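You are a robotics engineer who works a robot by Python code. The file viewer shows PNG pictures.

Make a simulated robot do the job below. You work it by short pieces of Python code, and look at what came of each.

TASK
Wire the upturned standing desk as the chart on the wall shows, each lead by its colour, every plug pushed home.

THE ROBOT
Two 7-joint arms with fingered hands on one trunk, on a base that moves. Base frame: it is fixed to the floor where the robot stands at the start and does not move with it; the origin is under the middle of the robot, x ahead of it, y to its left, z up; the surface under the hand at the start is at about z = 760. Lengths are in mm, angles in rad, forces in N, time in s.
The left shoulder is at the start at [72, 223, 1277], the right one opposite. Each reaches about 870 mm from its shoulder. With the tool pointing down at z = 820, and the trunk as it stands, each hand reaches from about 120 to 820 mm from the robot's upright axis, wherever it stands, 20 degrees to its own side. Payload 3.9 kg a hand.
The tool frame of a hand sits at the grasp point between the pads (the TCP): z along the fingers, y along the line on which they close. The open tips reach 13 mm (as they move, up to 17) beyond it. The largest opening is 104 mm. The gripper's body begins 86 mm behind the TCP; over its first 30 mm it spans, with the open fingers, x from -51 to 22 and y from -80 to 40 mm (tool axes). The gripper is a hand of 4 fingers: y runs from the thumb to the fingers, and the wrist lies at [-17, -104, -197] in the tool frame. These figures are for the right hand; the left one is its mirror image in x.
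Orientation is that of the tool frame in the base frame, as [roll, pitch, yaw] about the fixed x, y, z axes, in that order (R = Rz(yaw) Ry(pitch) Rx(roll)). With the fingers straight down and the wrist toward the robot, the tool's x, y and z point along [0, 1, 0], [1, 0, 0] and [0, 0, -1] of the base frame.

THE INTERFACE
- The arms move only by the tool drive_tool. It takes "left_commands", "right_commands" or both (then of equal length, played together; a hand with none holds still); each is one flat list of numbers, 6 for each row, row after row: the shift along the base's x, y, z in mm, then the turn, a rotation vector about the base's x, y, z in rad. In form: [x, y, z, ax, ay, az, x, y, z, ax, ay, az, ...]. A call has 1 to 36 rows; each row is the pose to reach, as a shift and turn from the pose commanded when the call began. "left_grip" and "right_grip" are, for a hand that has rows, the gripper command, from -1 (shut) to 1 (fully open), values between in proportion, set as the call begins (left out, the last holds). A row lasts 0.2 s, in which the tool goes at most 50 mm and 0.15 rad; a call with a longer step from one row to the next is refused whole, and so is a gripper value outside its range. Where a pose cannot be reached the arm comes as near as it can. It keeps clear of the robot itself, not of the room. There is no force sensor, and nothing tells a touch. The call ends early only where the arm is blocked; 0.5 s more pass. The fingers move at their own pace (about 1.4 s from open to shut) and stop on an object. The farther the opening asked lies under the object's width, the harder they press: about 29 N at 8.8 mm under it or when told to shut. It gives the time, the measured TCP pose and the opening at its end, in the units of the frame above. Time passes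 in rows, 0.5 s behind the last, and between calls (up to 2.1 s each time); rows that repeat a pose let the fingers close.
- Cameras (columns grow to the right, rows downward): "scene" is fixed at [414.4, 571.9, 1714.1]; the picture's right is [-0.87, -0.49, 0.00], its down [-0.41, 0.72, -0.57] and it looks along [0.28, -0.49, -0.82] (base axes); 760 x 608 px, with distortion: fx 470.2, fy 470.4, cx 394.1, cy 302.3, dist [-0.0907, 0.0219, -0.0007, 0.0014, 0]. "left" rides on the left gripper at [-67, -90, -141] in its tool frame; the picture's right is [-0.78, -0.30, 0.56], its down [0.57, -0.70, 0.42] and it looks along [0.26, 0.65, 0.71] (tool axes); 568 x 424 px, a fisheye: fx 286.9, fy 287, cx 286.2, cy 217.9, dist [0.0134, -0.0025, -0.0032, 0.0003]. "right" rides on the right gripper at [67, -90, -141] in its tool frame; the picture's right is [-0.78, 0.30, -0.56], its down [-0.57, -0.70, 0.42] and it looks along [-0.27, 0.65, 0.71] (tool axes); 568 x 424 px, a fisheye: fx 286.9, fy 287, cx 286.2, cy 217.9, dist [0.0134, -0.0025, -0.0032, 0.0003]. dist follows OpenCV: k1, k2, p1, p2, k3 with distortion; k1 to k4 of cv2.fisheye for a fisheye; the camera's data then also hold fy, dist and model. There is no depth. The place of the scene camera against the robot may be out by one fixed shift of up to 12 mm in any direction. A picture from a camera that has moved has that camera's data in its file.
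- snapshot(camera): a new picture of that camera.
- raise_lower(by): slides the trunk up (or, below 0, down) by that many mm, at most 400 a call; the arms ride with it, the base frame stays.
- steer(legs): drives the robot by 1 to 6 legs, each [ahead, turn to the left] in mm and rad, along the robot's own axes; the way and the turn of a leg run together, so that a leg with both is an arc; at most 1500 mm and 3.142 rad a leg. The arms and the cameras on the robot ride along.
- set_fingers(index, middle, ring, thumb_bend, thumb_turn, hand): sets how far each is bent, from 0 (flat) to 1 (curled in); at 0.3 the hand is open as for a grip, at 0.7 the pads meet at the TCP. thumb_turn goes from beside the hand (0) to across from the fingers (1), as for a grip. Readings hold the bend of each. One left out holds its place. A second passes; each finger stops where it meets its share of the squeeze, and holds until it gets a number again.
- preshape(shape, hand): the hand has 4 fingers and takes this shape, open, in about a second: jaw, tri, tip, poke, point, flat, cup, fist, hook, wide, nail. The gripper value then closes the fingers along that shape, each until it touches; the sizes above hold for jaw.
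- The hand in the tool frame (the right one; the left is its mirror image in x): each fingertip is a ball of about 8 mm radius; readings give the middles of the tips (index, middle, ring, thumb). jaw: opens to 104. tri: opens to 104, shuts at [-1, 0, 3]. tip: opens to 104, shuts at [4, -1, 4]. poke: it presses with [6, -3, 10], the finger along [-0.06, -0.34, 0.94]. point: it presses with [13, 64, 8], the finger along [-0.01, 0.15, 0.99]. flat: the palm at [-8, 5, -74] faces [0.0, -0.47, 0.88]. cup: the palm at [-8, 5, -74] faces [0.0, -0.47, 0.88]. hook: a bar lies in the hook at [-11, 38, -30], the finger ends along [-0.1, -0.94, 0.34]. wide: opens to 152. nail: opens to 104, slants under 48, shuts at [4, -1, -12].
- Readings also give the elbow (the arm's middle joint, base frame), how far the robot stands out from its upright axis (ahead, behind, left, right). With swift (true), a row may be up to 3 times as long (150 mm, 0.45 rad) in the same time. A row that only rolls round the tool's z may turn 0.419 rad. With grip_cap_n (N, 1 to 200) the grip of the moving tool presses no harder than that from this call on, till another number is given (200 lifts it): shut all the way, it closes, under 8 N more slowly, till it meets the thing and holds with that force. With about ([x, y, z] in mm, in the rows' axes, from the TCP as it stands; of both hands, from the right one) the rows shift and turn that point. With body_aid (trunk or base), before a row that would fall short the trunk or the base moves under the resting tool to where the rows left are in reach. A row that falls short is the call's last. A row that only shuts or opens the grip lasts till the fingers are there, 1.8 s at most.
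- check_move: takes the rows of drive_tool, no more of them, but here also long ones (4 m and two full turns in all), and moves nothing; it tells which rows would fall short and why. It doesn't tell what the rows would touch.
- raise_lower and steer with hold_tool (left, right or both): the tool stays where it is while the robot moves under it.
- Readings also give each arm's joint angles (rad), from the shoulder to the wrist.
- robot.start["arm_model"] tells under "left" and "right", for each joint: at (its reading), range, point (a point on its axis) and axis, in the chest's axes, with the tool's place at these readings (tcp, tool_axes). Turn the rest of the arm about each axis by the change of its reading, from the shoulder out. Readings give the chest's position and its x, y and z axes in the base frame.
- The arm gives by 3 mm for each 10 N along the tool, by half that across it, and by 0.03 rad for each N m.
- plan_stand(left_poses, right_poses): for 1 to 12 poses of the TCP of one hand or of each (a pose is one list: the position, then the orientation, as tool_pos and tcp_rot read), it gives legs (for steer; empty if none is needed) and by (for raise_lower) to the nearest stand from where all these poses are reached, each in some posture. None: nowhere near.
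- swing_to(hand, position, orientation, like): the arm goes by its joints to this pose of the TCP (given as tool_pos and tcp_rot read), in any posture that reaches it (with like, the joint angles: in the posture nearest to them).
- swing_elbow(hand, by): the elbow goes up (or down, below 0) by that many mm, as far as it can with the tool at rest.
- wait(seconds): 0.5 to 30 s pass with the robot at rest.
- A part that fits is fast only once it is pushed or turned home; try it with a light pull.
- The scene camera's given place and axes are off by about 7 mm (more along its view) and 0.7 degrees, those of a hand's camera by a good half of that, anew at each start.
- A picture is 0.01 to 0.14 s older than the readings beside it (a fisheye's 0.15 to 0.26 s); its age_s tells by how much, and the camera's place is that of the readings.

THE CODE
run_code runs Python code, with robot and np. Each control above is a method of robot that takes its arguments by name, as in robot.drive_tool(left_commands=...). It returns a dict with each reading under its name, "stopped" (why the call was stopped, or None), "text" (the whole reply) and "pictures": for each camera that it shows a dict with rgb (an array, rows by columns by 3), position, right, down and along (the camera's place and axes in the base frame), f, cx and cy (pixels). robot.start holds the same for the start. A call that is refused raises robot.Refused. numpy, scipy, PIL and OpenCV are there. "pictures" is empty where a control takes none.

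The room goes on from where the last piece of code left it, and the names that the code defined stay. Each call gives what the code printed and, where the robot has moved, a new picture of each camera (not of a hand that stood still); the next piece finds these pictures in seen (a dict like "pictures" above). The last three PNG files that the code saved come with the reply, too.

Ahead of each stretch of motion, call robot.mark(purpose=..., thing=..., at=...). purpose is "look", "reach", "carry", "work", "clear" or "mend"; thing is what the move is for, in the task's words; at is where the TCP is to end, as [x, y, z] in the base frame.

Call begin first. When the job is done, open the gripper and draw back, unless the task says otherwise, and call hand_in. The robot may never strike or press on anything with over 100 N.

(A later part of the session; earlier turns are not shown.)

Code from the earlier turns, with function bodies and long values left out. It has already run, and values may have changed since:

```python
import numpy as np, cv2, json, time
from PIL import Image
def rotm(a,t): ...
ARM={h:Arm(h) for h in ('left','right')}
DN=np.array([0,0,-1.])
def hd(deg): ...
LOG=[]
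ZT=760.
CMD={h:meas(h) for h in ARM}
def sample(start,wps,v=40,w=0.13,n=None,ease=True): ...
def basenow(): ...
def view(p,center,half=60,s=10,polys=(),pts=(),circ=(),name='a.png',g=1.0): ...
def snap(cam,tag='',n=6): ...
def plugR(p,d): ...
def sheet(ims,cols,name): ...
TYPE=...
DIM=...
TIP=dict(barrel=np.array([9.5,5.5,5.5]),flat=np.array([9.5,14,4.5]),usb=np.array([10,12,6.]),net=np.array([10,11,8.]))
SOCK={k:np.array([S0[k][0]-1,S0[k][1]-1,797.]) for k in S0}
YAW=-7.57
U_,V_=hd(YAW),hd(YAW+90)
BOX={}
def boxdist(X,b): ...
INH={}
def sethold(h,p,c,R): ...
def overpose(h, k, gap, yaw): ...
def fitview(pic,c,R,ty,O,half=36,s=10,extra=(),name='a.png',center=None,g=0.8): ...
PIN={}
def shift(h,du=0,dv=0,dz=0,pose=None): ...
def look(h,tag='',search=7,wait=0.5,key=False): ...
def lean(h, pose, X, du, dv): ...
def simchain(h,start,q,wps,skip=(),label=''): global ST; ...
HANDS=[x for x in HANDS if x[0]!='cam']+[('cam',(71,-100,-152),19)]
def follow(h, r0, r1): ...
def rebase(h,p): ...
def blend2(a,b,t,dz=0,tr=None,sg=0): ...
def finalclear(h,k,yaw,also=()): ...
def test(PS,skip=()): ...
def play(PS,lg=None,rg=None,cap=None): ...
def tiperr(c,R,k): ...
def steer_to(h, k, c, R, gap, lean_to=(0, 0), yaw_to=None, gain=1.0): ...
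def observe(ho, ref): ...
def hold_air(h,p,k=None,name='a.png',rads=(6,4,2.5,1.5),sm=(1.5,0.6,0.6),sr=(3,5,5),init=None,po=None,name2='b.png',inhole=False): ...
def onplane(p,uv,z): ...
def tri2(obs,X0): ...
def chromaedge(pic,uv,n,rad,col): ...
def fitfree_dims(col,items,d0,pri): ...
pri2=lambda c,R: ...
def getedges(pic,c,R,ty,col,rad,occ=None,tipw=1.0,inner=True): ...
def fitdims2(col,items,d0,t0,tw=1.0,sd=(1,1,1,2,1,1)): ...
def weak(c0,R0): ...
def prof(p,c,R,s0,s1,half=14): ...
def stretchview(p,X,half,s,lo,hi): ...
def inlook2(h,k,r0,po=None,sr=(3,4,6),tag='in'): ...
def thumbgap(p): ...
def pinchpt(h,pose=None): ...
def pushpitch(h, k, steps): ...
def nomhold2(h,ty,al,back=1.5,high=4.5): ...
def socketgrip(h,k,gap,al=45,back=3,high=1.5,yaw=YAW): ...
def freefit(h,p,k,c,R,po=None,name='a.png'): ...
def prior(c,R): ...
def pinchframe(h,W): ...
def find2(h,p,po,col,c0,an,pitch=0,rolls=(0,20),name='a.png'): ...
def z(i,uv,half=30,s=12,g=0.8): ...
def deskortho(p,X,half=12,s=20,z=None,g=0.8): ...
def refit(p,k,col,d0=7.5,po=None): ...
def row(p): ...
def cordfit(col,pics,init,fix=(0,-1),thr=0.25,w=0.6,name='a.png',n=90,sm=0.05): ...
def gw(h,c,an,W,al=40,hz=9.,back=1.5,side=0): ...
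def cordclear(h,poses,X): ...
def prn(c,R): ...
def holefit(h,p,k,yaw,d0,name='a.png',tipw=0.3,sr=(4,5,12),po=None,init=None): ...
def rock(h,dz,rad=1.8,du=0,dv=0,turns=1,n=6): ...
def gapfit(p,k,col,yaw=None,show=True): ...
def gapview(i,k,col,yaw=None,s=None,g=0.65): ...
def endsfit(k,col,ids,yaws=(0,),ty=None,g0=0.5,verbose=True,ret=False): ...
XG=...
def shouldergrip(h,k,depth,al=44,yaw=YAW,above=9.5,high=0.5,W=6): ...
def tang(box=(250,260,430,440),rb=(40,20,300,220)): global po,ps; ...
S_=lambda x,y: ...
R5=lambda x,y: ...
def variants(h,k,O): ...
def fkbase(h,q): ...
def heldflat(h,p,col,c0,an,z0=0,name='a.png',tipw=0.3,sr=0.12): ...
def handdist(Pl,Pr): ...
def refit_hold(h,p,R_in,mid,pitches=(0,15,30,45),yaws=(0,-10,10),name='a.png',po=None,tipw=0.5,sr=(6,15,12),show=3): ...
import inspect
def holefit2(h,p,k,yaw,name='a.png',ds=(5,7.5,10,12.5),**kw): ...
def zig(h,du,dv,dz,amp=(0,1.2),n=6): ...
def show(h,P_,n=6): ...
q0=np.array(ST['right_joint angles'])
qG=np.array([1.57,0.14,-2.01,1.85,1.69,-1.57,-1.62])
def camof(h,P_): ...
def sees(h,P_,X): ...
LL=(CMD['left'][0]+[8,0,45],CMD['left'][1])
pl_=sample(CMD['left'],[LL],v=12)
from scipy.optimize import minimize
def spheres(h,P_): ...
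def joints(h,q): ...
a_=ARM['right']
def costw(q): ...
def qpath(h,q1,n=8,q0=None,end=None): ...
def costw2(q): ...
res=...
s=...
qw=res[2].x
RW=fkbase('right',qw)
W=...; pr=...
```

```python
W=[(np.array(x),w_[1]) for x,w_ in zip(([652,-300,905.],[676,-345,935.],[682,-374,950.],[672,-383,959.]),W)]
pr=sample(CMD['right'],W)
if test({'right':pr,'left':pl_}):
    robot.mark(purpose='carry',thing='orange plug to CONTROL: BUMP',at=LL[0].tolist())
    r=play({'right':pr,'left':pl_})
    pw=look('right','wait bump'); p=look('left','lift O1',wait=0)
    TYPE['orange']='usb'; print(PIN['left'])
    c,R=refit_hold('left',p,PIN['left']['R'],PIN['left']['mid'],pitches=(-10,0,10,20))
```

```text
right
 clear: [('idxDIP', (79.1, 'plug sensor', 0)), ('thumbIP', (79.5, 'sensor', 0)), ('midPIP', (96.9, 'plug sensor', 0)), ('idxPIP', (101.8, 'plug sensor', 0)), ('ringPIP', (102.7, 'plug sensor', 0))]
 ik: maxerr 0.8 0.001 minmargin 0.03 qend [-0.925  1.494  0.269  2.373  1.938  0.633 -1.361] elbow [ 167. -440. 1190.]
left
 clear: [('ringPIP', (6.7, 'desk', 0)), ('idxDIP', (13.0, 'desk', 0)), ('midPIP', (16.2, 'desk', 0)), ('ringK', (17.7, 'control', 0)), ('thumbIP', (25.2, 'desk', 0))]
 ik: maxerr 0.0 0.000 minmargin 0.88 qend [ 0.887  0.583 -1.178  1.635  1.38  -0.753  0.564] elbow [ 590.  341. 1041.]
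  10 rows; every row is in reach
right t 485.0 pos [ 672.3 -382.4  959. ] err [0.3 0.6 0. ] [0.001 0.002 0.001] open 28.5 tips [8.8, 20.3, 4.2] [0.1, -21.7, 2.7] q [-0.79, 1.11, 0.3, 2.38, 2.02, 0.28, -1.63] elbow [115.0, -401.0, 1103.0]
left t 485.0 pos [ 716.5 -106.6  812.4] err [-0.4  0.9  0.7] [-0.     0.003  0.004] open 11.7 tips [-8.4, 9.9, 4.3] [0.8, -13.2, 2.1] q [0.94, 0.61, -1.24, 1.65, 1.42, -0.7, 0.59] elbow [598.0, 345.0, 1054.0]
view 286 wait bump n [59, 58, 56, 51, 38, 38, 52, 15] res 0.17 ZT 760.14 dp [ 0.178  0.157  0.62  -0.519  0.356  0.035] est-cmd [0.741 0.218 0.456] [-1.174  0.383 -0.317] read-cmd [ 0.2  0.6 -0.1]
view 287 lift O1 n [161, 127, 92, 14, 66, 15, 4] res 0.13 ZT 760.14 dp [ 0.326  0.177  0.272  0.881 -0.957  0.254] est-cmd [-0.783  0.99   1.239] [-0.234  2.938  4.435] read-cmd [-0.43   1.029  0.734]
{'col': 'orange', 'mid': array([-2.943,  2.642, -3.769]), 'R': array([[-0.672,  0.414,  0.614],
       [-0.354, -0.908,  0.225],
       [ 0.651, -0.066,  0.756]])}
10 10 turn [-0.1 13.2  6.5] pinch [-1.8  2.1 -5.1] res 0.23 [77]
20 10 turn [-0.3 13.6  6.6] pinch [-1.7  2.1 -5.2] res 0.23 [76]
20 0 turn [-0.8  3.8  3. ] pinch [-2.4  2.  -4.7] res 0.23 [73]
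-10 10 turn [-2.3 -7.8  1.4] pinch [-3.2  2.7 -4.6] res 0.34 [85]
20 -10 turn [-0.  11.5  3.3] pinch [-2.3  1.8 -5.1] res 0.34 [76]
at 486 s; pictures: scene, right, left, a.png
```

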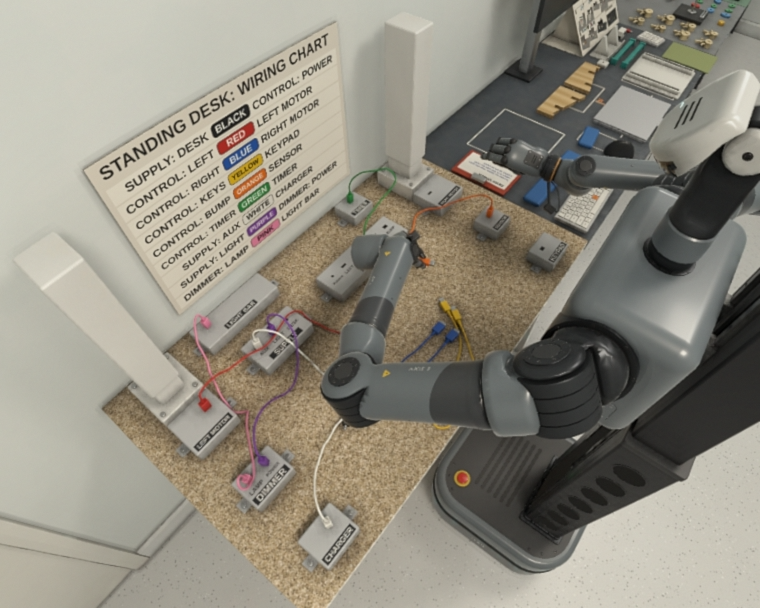

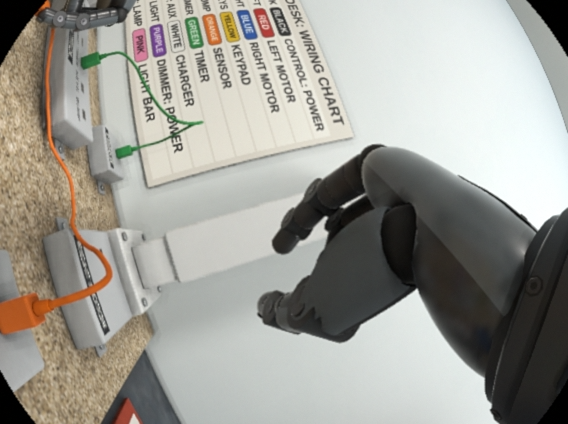

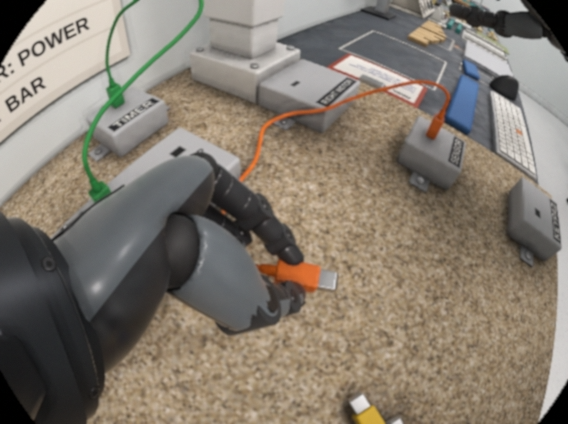

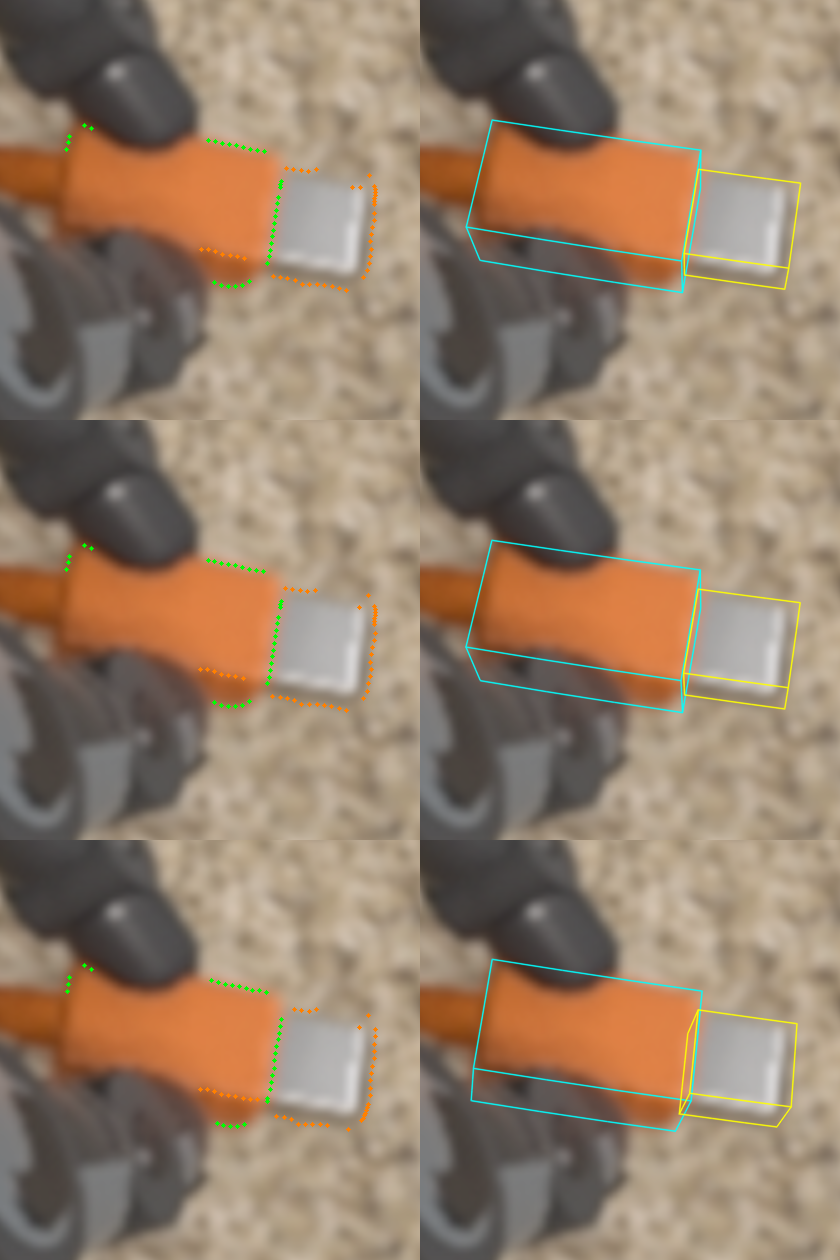

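```python
cO,RO=c,R
_,_,_=endsfit('sensor','orange',[285,286,287],ret=True)
endsfit('c_timer','green',[286,287]); endsfit('timer','green',[286,287])
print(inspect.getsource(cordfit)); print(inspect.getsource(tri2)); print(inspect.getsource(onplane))
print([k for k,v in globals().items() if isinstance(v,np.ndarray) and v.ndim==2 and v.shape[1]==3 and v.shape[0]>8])
```

```text
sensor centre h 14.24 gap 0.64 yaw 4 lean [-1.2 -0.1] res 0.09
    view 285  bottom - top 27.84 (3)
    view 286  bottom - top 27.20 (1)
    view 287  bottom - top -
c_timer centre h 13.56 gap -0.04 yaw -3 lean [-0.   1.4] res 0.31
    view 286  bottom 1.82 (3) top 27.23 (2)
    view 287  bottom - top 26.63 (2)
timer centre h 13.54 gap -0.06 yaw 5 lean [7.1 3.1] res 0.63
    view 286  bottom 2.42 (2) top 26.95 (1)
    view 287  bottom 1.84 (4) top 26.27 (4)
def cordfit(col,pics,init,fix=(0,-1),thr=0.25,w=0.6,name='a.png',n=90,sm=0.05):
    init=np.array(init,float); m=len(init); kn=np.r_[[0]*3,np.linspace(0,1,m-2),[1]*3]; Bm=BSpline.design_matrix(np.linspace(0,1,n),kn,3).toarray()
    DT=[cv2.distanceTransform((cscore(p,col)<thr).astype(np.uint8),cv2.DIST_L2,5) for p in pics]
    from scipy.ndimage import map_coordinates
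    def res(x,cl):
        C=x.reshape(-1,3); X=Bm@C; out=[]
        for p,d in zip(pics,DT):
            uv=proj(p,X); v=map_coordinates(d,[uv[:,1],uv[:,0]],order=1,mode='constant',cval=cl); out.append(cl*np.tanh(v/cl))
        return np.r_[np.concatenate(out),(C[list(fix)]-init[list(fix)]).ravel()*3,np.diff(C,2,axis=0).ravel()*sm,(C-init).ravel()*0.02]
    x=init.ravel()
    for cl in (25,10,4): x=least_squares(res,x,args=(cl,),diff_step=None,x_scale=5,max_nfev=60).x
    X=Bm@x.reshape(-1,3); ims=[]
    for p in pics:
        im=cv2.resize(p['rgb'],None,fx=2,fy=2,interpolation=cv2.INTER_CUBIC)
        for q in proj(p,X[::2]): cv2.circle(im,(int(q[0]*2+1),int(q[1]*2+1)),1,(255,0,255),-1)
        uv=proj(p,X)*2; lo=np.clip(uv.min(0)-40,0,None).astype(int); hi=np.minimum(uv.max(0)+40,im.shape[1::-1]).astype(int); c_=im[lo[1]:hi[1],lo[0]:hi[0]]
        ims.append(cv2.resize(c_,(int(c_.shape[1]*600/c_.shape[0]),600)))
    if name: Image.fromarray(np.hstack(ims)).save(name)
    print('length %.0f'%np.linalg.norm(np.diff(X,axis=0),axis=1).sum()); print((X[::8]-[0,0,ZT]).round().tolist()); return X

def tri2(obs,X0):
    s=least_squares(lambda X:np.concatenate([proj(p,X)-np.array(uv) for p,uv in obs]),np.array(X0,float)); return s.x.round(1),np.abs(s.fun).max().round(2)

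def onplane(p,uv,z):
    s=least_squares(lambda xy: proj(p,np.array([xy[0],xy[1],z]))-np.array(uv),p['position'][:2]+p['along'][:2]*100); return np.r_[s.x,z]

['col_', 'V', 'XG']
at 486 s; pictures: none, as the robot has not moved
```

```python
c,R,inf=endsfit('sensor','orange',[285,286,287],ret=True,verbose=False)
L=DIM['usb'][0]/2
def footpoly(k,ty,gap=0):
    w=DIM[ty]; return np.array([SOCK[k]+a*w[2]/2*U_+b_*w[1]/2*V_+[0,0,gap] for a,b_ in ((-1,-1),(-1,1),(1,1),(1,-1),(-1,-1))])
im1,_=view(LOG[286],SOCK['sensor']+[0,0,14],40,7,name=None,g=0.8)
im2,_=view(LOG[286],SOCK['sensor']+[0,0,14],40,7,polys=[(footpoly('sensor','usb'),(0,255,255)),(footpoly('sensor','usb',27.2),(0,255,255))],name=None,g=0.8)
sheet([im1,im2],2,'b.png')
print((XG[::8]-[0,0,ZT]).round().tolist())
ps=snap('scene','s')
XG=cordfit('green',[LOG[286],LOG[287],ps],XG[np.linspace(0,len(XG)-1,9).astype(int)],name='a.png')
```

```text
sensor centre h 14.24 gap 0.64 yaw 4 lean [-1.2 -0.1] res 0.09
[[872.0, -92.0, 64.0], [882.0, -140.0, 102.0], [864.0, -177.0, 129.0], [849.0, -204.0, 145.0], [847.0, -222.0, 155.0], [852.0, -231.0, 164.0], [858.0, -235.0, 173.0], [868.0, -234.0, 180.0], [888.0, -229.0, 179.0], [922.0, -218.0, 164.0], [962.0, -208.0, 134.0], [991.0, -206.0, 79.0]]
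length 385
[[872.0, -92.0, 64.0], [872.0, -153.0, 124.0], [863.0, -196.0, 136.0], [858.0, -216.0, 147.0], [856.0, -224.0, 160.0], [856.0, -227.0, 170.0], [861.0, -228.0, 176.0], [871.0, -227.0, 180.0], [888.0, -223.0, 180.0], [915.0, -218.0, 173.0], [953.0, -212.0, 152.0], [989.0, -208.0, 83.0]]
at 486 s; pictures: b.png, a.png
```

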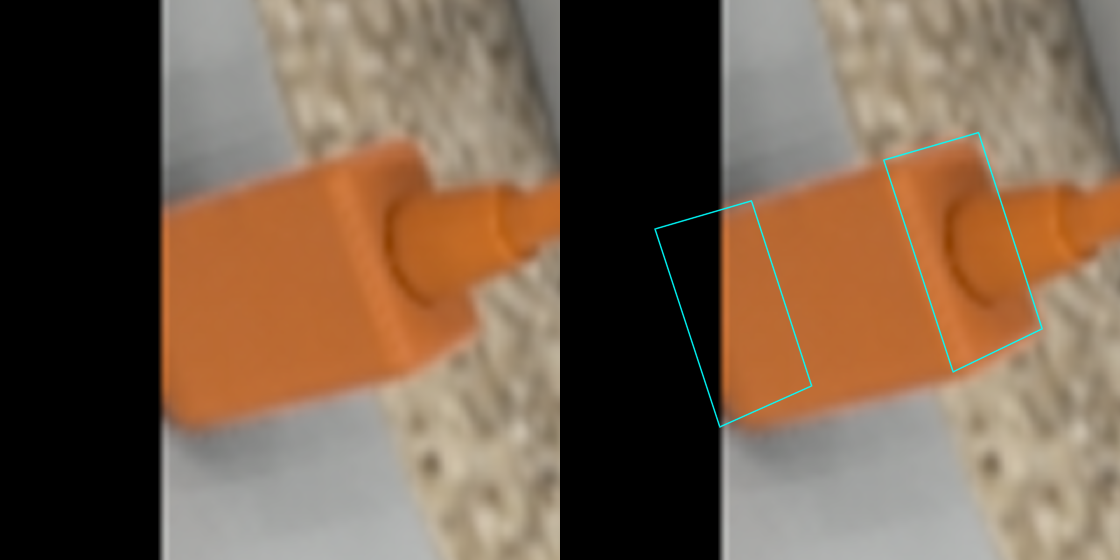

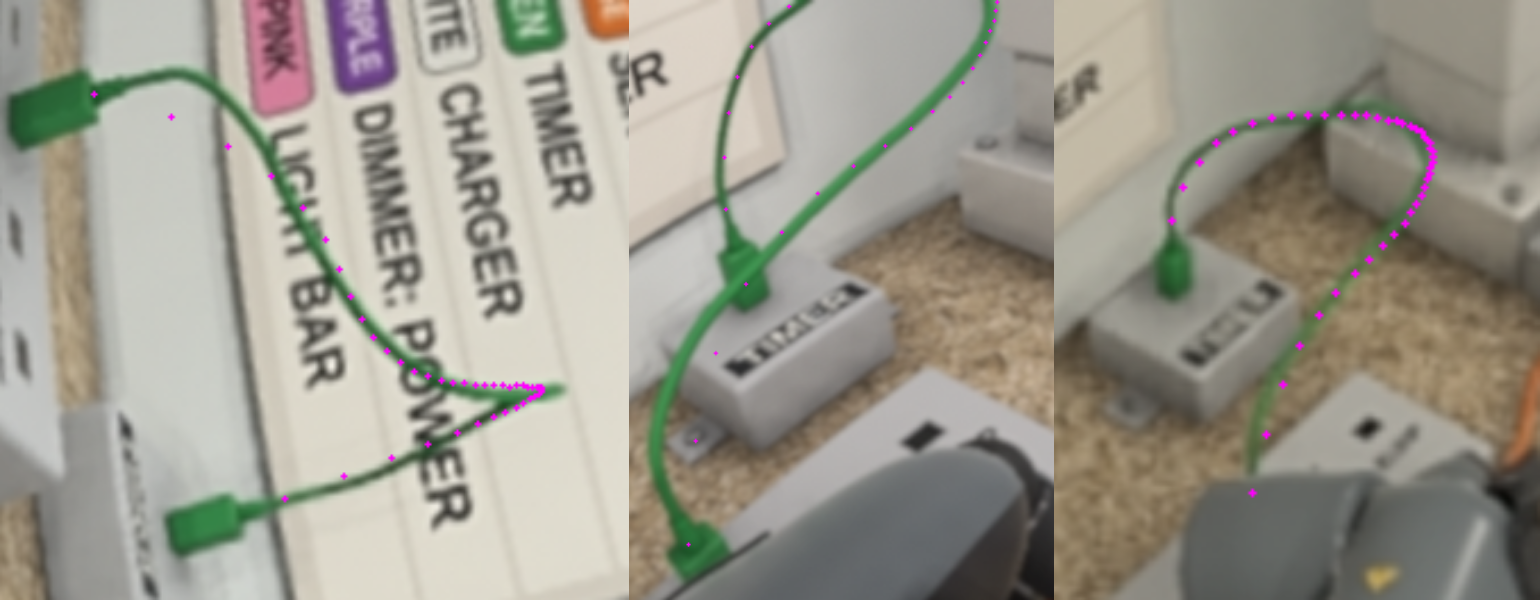

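```python
h='left'; p=LOG[287]
sethold(h,p,cO,RO); rebase(h,p)
O=overpose(h,'c_bump',10,YAW); Pre=shift(h,-28,0,0,O)
print(O[0].round(),O[1][:,2].round(2)); finalclear(h,'c_bump',YAW); finalclear(h,'c_keys',YAW,also=['c_bump'])
a0=CMD[h]
W=[(a0[0]*0.75+Pre[0]*0.25+[0,0,22],blend2(a0,Pre,0.35)[1]),(a0[0]*0.4+Pre[0]*0.6+[0,0,18],blend2(a0,Pre,0.75)[1]),Pre]
ps_=sample(a0,W); test({h:ps_}); cordclear(h,ps_+[O,shift(h,0,0,-22,O)],XG)
print(min(handdist(x,CMD['right']) for x in ps_))
for x in ps_: 
    cc=x[0]+x[1]@INH[h][0]; RR=x[1]@INH[h][1]; tip=cc+RR[:,0]*26.7; print((tip-[0,0,ZT]).round(),round(boxdist(tip,BOX['control']),1))
```

```text
in hand [-3.869 -0.127  8.786] tips in plug frame [ -3.628 -10.267  -4.756] [ 0.007 14.419 -5.43 ]
pinch in plug frame [-1.81   2.076 -5.093]
[ 855. -171.  840.] [ 0.86 -0.25 -0.45]
left c_bump -7.57 [('thumbIP|control', 6.7), ('cam|desk', 7.9), ('thumbbase|control', 17.4), ('idxDIP|control', 28.5)] cam [704.   5.] -6 | ik [(0.67, [0.75, 0.27, -1.2, 1.03, -1.61, -0.4, 1.7])]
left c_keys -7.57 [('thumbIP|control', 6.7), ('idxDIP|c_bump', 7.2), ('cam|desk', 7.9), ('thumb|c_timer', 10.6)] cam [704.  48.] -6 | ik [(0.79, [0.7, 0.39, -1.17, 1.14, -1.68, -0.38, 1.76])]
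left
 clear: [('thumbIP', (25.8, 'control', 14)), ('cam', (26.9, 'desk', 14)), ('wrist5', (31.0, 'desk', 14)), ('ringPIP', (38.1, 'control', 0)), ('idxDIP', (47.5, 'control', 14))]
 ik: maxerr 0.0 0.000 minmargin 0.63 qend [ 0.554  0.245 -1.008  1.206 -1.597 -0.3    1.408] elbow [514. 280. 948.]
  15 rows; every row is in reach
 cord clearance [('ringPIP', (18, 15)), ('midPIP', (27, 15)), ('thumbIP', (38, 15)), ('idxPIP', (39, 15)), ('idxDIP', (41, 15))]
191.10641923225813
[ 688. -120.   53.] 121.6
[ 694. -123.   55.] 115.5
[ 701. -125.   57.] 109.0
[ 708. -128.   59.] 102.2
[ 716. -130.   61.] 94.9
[ 725. -133.   60.] 85.5
[ 735. -136.   58.] 75.1
[ 745. -140.   56.] 64.5
[ 755. -143.   55.] 53.8
[ 766. -146.   54.] 43.2
[ 779. -151.   53.] 31.0
[ 796. -157.   50.] 16.5
[ 813. -164.   48.] 12.0
[ 826. -169.   47.] 10.7
[ 833. -171.   46.] 10.2
at 486 s; pictures: scene
```

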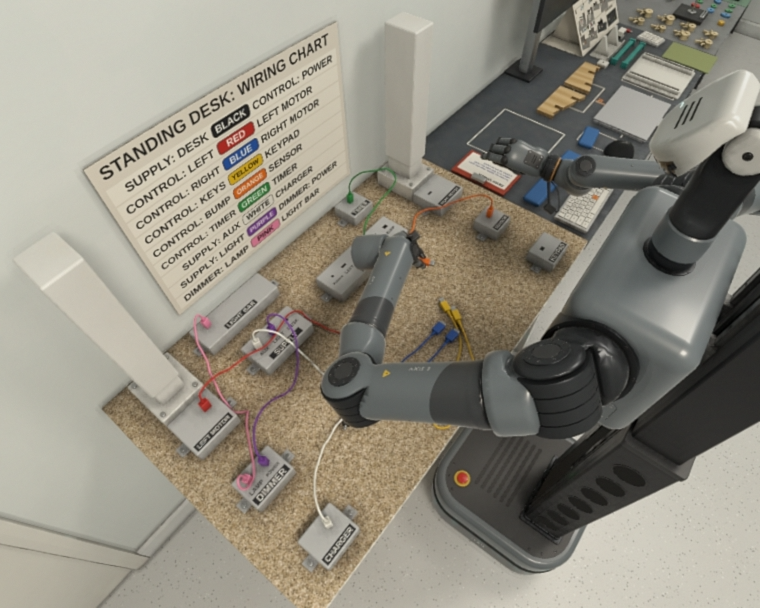

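```python
Pre=lean(h,shift(h,-12,0,2,O),SOCK['c_bump']+[-12,0,12],-7,0)
W=[(a0[0]*0.75+Pre[0]*0.25+[0,0,22],blend2(a0,Pre,0.35)[1]),(a0[0]*0.4+Pre[0]*0.6+[0,0,18],blend2(a0,Pre,0.75)[1]),Pre]
ps_=sample(a0,W); cordclear(h,ps_,XG)
if test({h:ps_}):
    robot.mark(purpose='carry',thing='orange plug to CONTROL: BUMP',at=Pre[0].tolist())
    r=play({h:ps_}); p=look(h,'pre bump'); po=observe('right',pw)
    c,R=refit_hold(h,p,PIN[h]['R'],PIN[h]['mid'],pitches=(-15,0,15),po=po,show=1)
    print(tiperr(c,R,'c_bump'))
    fitview(po,c,R,'usb',[],22,12,name='b.png');
```

```text
 cord clearance [('ringPIP', (20, 13)), ('midPIP', (28, 13)), ('idxPIP', (39, 13)), ('idxDIP', (41, 13)), ('thumb', (42, 13))]
left
 clear: [('thumbIP', (31.4, 'control', 13)), ('ringPIP', (37.5, 'control', 0)), ('wrist5', (42.5, 'desk', 13)), ('thumbbase', (47.0, 'control', 13)), ('idxDIP', (51.0, 'control', 13))]
 ik: maxerr 0.0 0.000 minmargin 0.55 qend [ 0.507  0.144 -0.887  1.182 -1.176 -0.176  0.932] elbow [499. 256. 938.]
  14 rows; every row is in reach
left t 488.9 pos [ 846.9 -169.9  843.9] err [-0.3  0.5  1.5] [-0.002  0.005  0.   ] open 9.0 tips [-8.3, 8.8, 4.3] [0.4, -14.2, 3.4] q [0.55, 0.18, -0.94, 1.19, -1.18, -0.21, 1.02] elbow [511.0, 266.0, 943.0]
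view 289 pre bump n [143, 142, 146, 147, 6, 7] res 0.10 ZT 760.15 dp [-0.325  0.527 -0.648  0.907  1.138 -0.51 ] est-cmd [-0.917  0.803  0.395] [-2.803  6.376  1.012] read-cmd [-0.262  0.573  1.687]
-15 10 turn [ 3.2 -8.1 -8.5] pinch [-2.3  2.6 -4.8] res 0.20 [71, 35]
-15 0 turn [ 3.1 -8.  -8.5] pinch [-2.3  2.6 -4.8] res 0.21 [72, 35]
-15 -10 turn [ 3.  -8.  -8.6] pinch [-2.3  2.6 -4.8] res 0.22 [73, 35]
15 -10 turn [ 3.  -7.8 -8.5] pinch [-2.3  2.6 -4.8] res 0.21 [72, 35]
15 10 turn [ 3.  -7.8 -8.4] pinch [-2.3  2.7 -4.8] res 0.22 [72, 35]
(array([-9.421, -3.81 , 12.152]), array([ 0.541, -8.815]), np.float64(-2.4921401720767875))
at 489 s; pictures: scene, left, a.png, b.png
```

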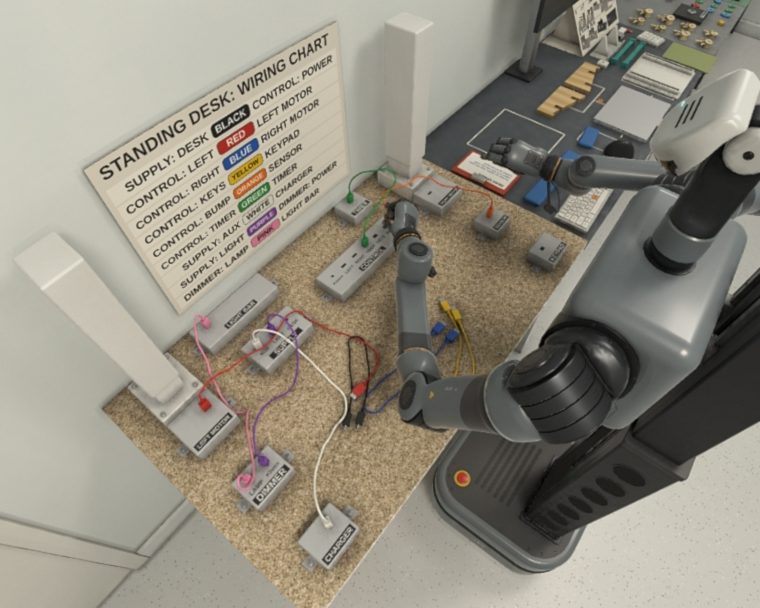

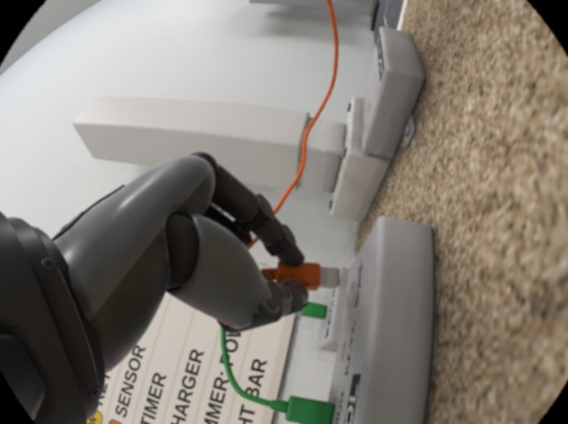

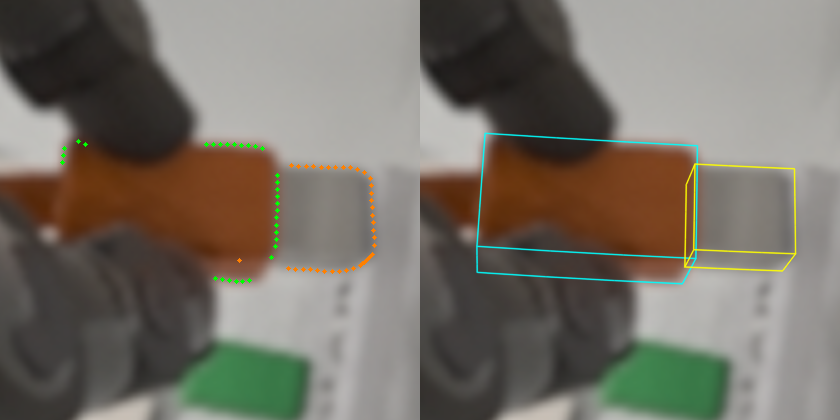

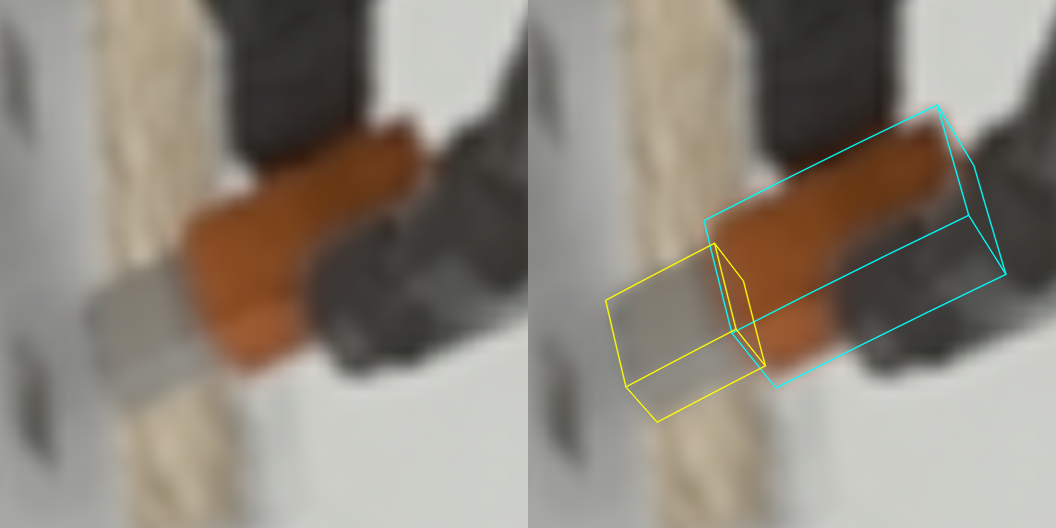

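```python
k='c_bump'
sethold(h,p,c,R); rebase(h,p)
c,R=hold_air(h,p,k,po=po,init=(c,R),name=None)
T=steer_to(h,k,c,R,2.5,lean_to=(-1,0),yaw_to=-4)
ps_=sample(CMD[h],[T],v=8,w=0.08); cordclear(h,ps_,XG)
if test({h:ps_}):
    r0=p['r']; r=play({h:ps_}); p=look(h,'over bump'); po=observe('right',pw)
    INH[h]=follow(h,r0,p['r']); rebase(h,p); c,R=hold_air(h,p,k,po=po)
```

```text
in hand [-4.216  0.031  9.138] tips in plug frame [-2.762 -9.634 -4.066] [-1.914 14.914 -5.538]
pinch in plug frame [-2.338  2.64  -4.802]
 own res 0.10 [77] turn in hand [-1.7 -3.4 -1. ] slip [-0.32  0.19 -0.09] sd tip [0.07 0.17 0.47] sd rot [1.  0.9 0.5]
    tip-socket: u -7.51 v -4.42 up 12.35 gap under body 25.45 lean u 3.9 v -9.9 deg yaw-desk -0.2
 two res 0.19 [71, 34] turn in hand [-0.9  0.   0.3] slip [0.2  0.08 0.13] sd tip [0.07 0.1  0.24] sd rot [0.9 0.7 0.3]
    tip-socket: u -9.52 v -3.66 up 12.32 gap under body 25.42 lean u 0.5 v -8.6 deg yaw-desk -1.6
 cord clearance [('ringPIP', (8, 1)), ('midPIP', (25, 1)), ('thumbIP', (35, 1)), ('idxPIP', (40, 0)), ('ringK', (41, 1))]
left
 clear: [('thumbIP', (28.2, 'control', 1)), ('idxDIP', (38.1, 'control', 1)), ('thumbbase', (42.5, 'control', 1)), ('wrist5', (49.9, 'desk', 0)), ('idxPIP', (54.4, 'control', 1))]
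 ik: maxerr 0.0 0.000 minmargin 0.63 qend [ 0.744  0.268 -1.192  1.186 -0.746 -0.318  0.794] elbow [555. 269. 982.]
  2 rows; every row is in reach
left t 490.4 pos [ 857.1 -173.3  833.6] err [-0.3 -0.2  0.2] [-0.     0.002 -0.003] open 10.2 tips [-8.3, 8.8, 4.3] [-0.3, -13.9, 1.6] q [0.75, 0.27, -1.2, 1.19, -0.74, -0.32, 0.8] elbow [554.0, 268.0, 982.0]
view 291 over bump n [121, 118, 133, 126, 4, 5] res 0.10 ZT 760.15 dp [-0.062  0.518 -0.173  1.377  1.018  0.794] est-cmd [-0.523  0.749  0.116] [ 0.663  3.696 -0.546] read-cmd [-0.23  -0.212  0.172]
pinch in plug frame [-2.134  2.72  -4.67 ]
 own res 0.13 [76] turn in hand [ 1.3 -2.1  1.7] slip [-1.17 -0.08 -0.83] sd tip [0.08 0.26 0.61] sd rot [1.1 1.1 0.6]
    tip-socket: u 1.29 v -0.11 up 2.36 gap under body 15.46 lean u 1.1 v -0.3 deg yaw-desk -2.3
 two res 0.17 [72, 32] turn in hand [ 1.7 -0.1  2.5] slip [-0.81 -0.18 -0.62] sd tip [0.08 0.11 0.24] sd rot [1.  0.7 0.4]
    tip-socket: u 0.06 v 0.44 up 2.49 gap under body 15.59 lean u -0.8 v 0.6 deg yaw-desk -2.8
at 491 s; pictures: scene, left, a.png
```

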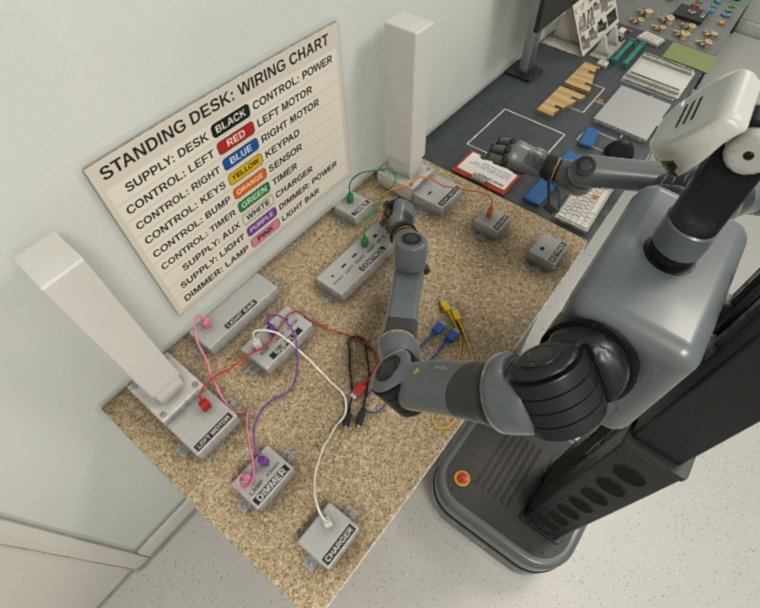

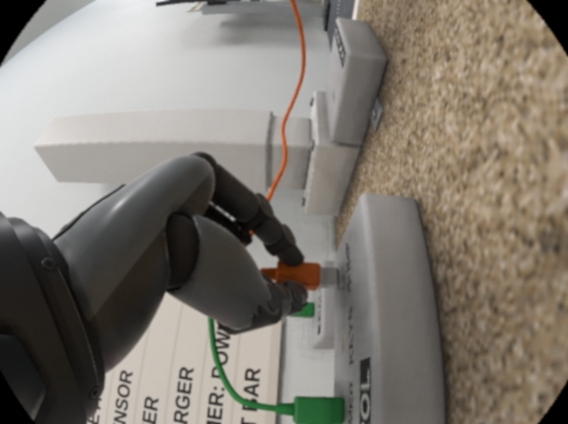

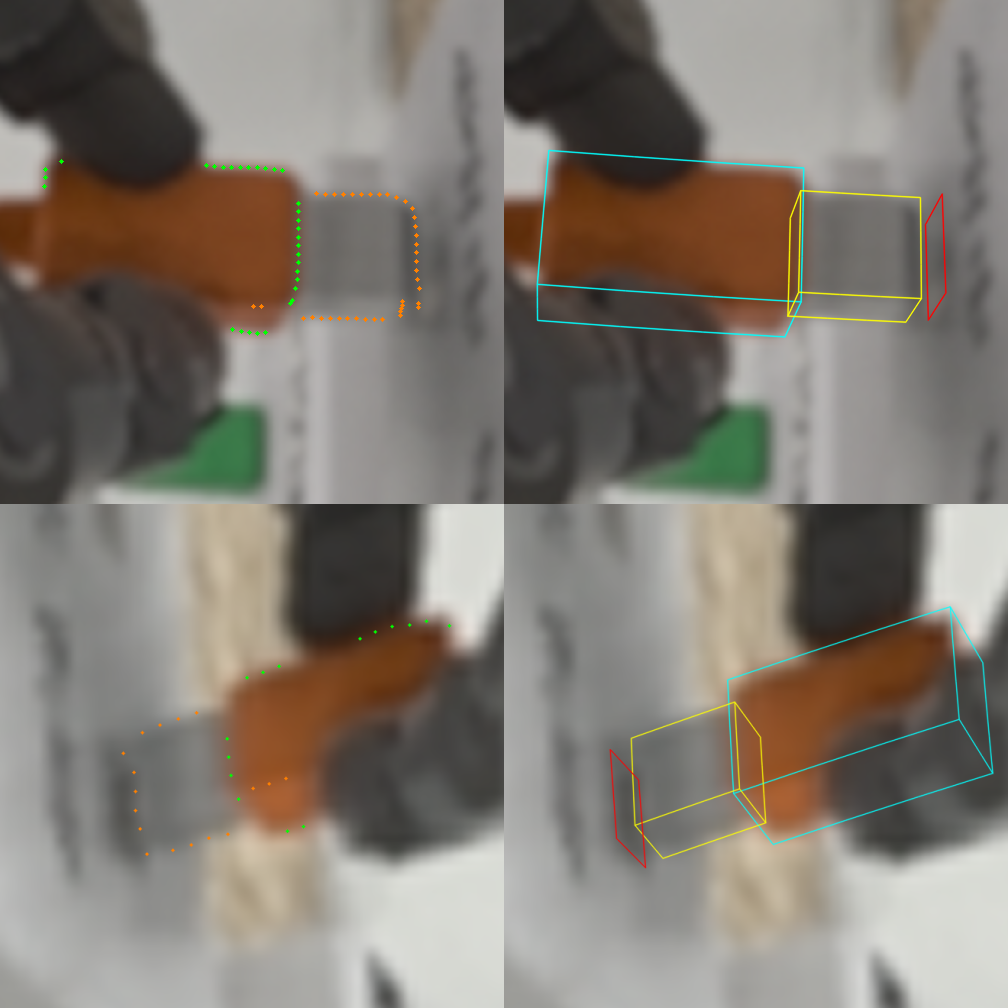

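```python
robot.mark(purpose='work',thing='orange plug into CONTROL: BUMP',at=(CMD[h][0]-[0,0,16]).tolist())
A=shift(h,-0.1,-0.4,-2); B=shift(h,-0.1,-0.4,-8.5)
r=play({h:[A,blend2(A,B,0.5),B]})
p=look(h,'O1 enter'); po=observe('right',pw)
c,R=holefit2(h,p,k,YAW,ds=(2.5,4,6),po=po)
```

```text
left t 492.0 pos [ 856.9 -173.3  827. ] err [-0.4  0.2  2.1] [-0.002 -0.001 -0.003] open 11.9 tips [-8.0, 10.2, 3.2] [0.4, -13.4, 1.9] q [0.73, 0.25, -1.17, 1.16, -0.8, -0.29, 0.82] elbow [548.0, 265.0, 978.0]
view 293 O1 enter n [121, 115, 132, 124, 4] res 0.11 ZT 760.14 dp [0.221 0.826 0.194 0.072 0.284 0.136] est-cmd [-0.828  0.27   1.688] [-1.201  2.176 -0.96 ] read-cmd [-1.078 -0.329  0.372]
  293 depth 3.56 off [-0.1 -0.4] lean [-2.1  2.3] yaw -4.5 defl(u,v,z) [-1.  -0.5  0.4] res 0.19 [48, 20] tips [[-2.8, -8.6, -5.5], [-2.0, 14.4, -5.7]]
at 492 s; pictures: scene, left, a.png
```

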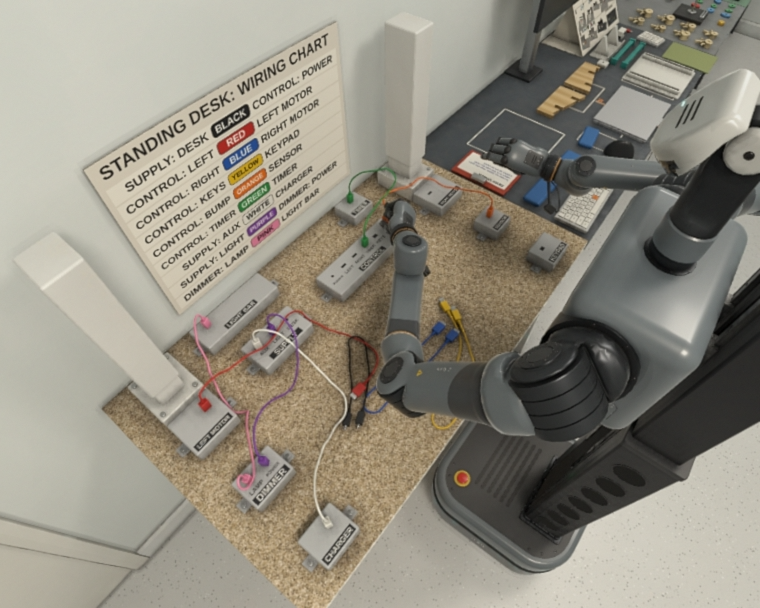

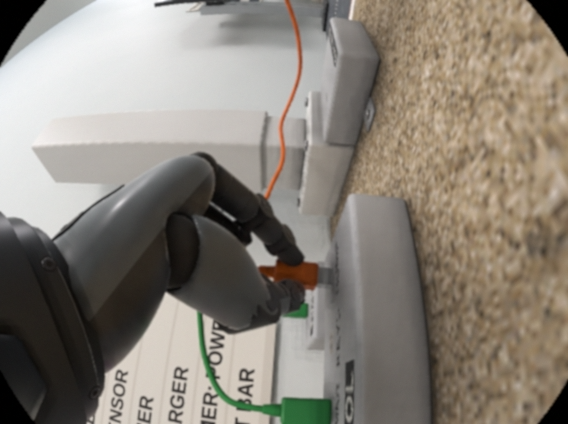

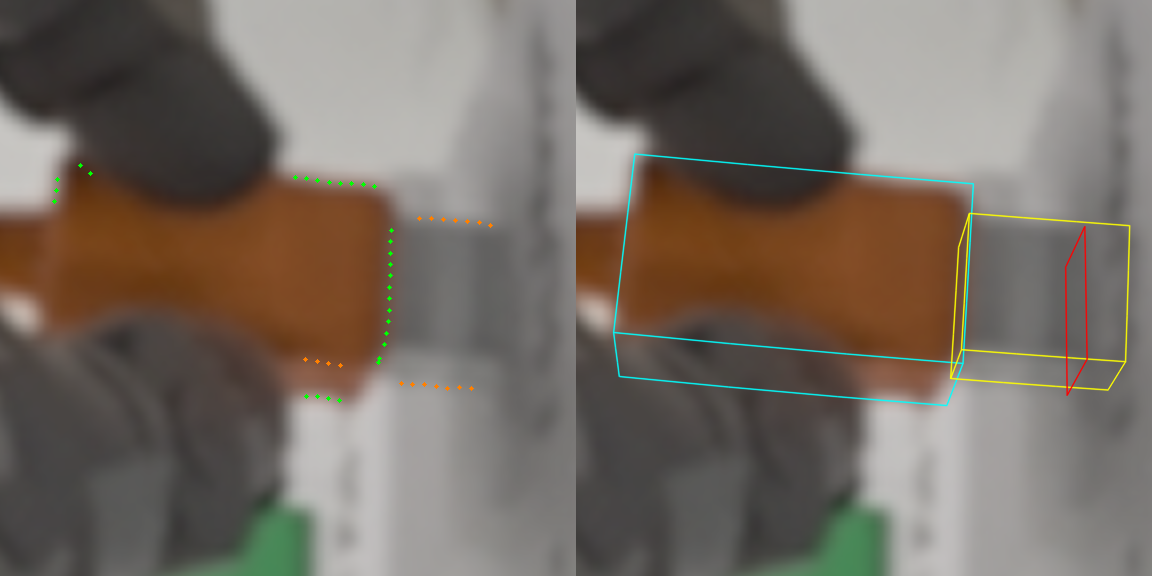

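```python
r=play({h:zig(h,-1.2,3.0,8.0,amp=(0.6,0),n=5)},lg=-1,cap=20)
p=look(h,'O1 push'); po=observe('right',pw)
c,R=holefit2(h,p,k,YAW,po=po)
```

```text
left t 493.7 pos [ 855.5 -173.1  821.7] err [-1.  -2.8  4.8] [-0.008 -0.001 -0.001] open 9.5 tips [-8.6, 10.5, 4.5] [1.2, -10.6, 1.0] q [0.7, 0.24, -1.14, 1.14, -0.86, -0.27, 0.83] elbow [546.0, 266.0, 972.0]
view 295 O1 push n [120, 113, 134, 123, 4] res 0.11 ZT 760.15 dp [-0.187  0.651 -0.548  1.662  0.364 -0.778] est-cmd [-2.101 -1.301  5.076] [-7.069 -0.07  -1.531] read-cmd [-1.084 -2.661  4.672]
  295 depth 6.22 off [ 0.6 -0.3] lean [3.7 0.8] yaw -4.3 defl(u,v,z) [-0.7 -2.8  4.7] res 0.13 [45, 9] tips [[-0.4, -10.3, -4.3], [-2.1, 13.1, -6.4]]
at 494 s; pictures: scene, left, a.png
```

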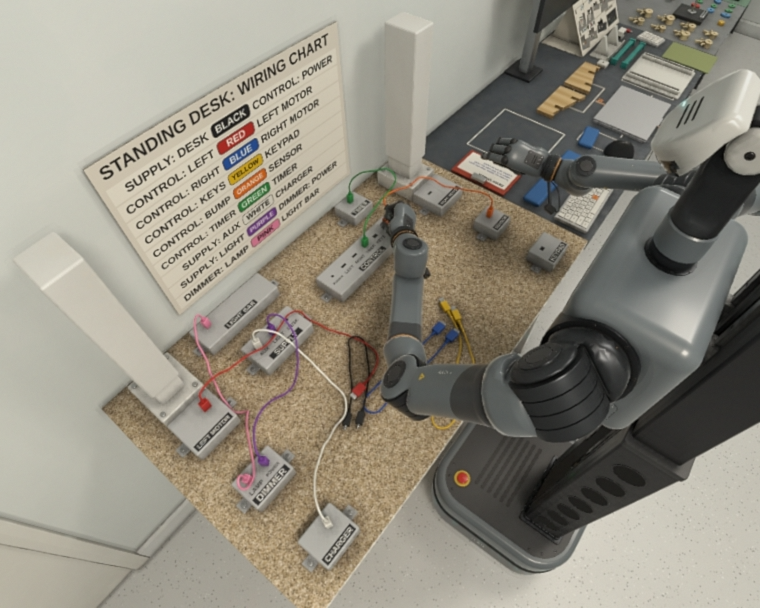

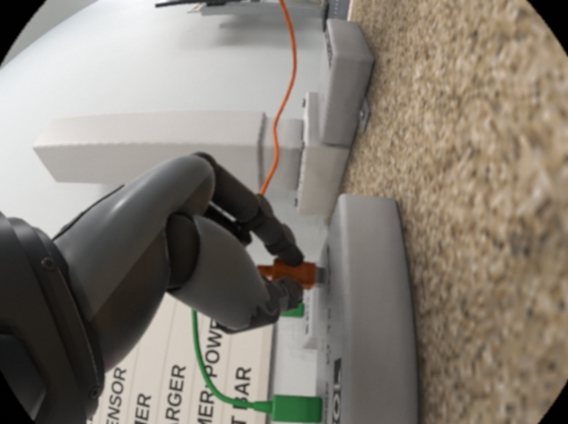

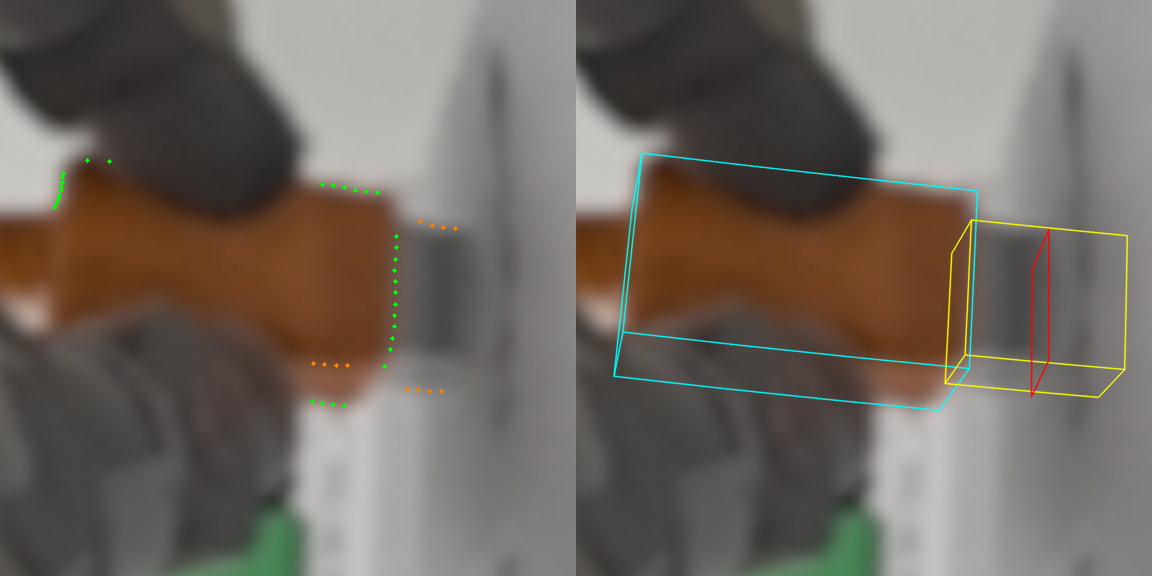

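```python
def obsview(po,c,R,ty,k,hf=20,name='b.png',g=0.75):
    R0=plugR(DN,hd(YAW)); tipd=-tiperr(c,R,k)[0][2]; c0=SOCK[k]+[0,0,TIP[ty][0]-tipd+DIM[ty][0]/2]
    a_=fitview(po,c,R,ty,[],hf,14,name=None,center=c+R[:,0]*2,g=g); b_=fitview(po,c0,R0,ty,[],hf,14,name=None,center=c+R[:,0]*2,g=g)
    Image.fromarray(np.hstack([a_,b_[:,b_.shape[1]//2:]])).save(name)
obsview(po,c,R,'usb',k)
```

```text
at 494 s; pictures: b.png
```

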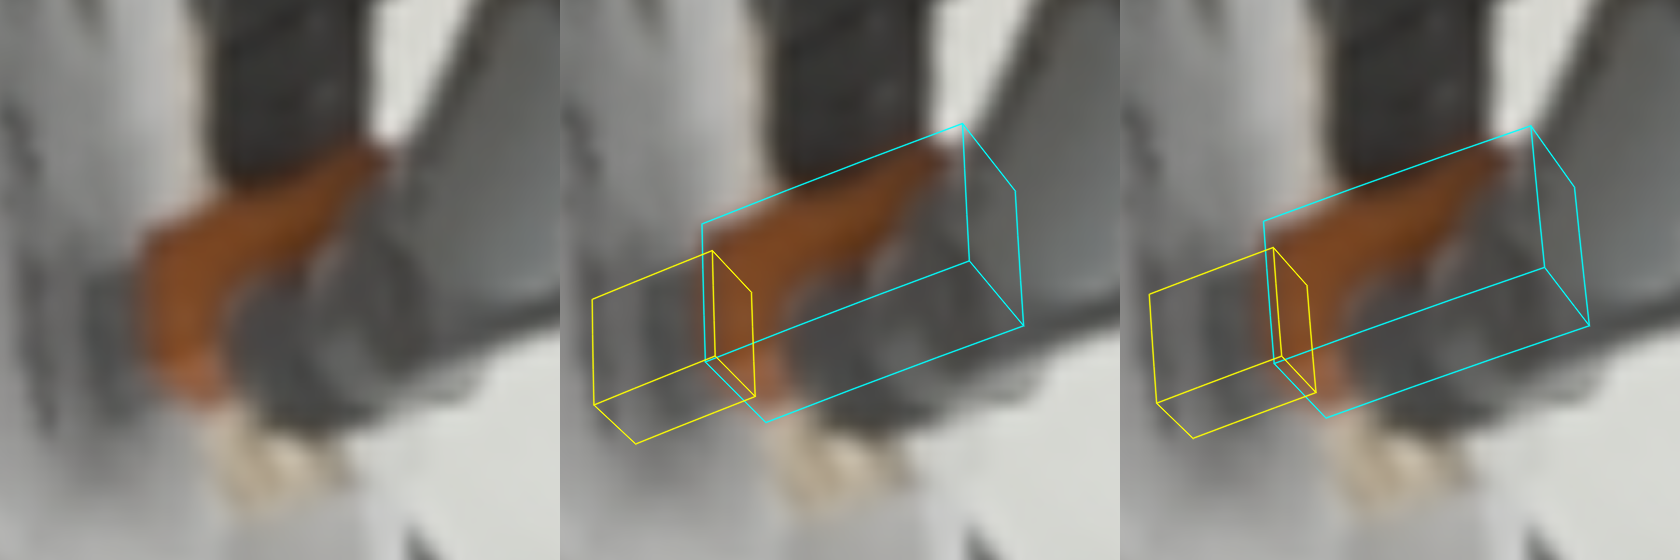

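```python
r=play({h:zig(h,2.4,1.6,4.0,amp=(0,1.0),n=6)})
p=look(h,'O1 push2'); po=observe('right',pw)
c,R=holefit2(h,p,k,YAW,po=po); obsview(po,c,R,'usb',k)
```

```text
BAD None
left t 496.1 pos [ 857.5 -170.4  819.7] err [-1.6 -1.3  6.8] [-0.009 -0.003 -0.004] open 9.4 tips [-8.6, 10.5, 4.5] [1.2, -10.6, 1.0] q [0.68, 0.22, -1.11, 1.12, -0.89, -0.25, 0.84] elbow [541.0, 263.0, 970.0]
view 297 O1 push2 n [116, 107, 126, 118, 4] res 0.11 ZT 760.16 dp [-0.42  -0.334 -0.348  0.34   1.676  0.511] est-cmd [-3.465 -1.725  6.642] [-8.232 -0.808 -3.353] read-cmd [-1.774 -1.231  6.972]
  297 depth 8.88 off [-0.  -0.2] lean [-1.5 -0. ] yaw -4.2 defl(u,v,z) [-1.6 -1.5  7. ] res 0.15 [37, 8] tips [[0.0, -9.8, -5.1], [-1.1, 13.6, -6.5]]
at 497 s; pictures: scene, a.png, b.png
```

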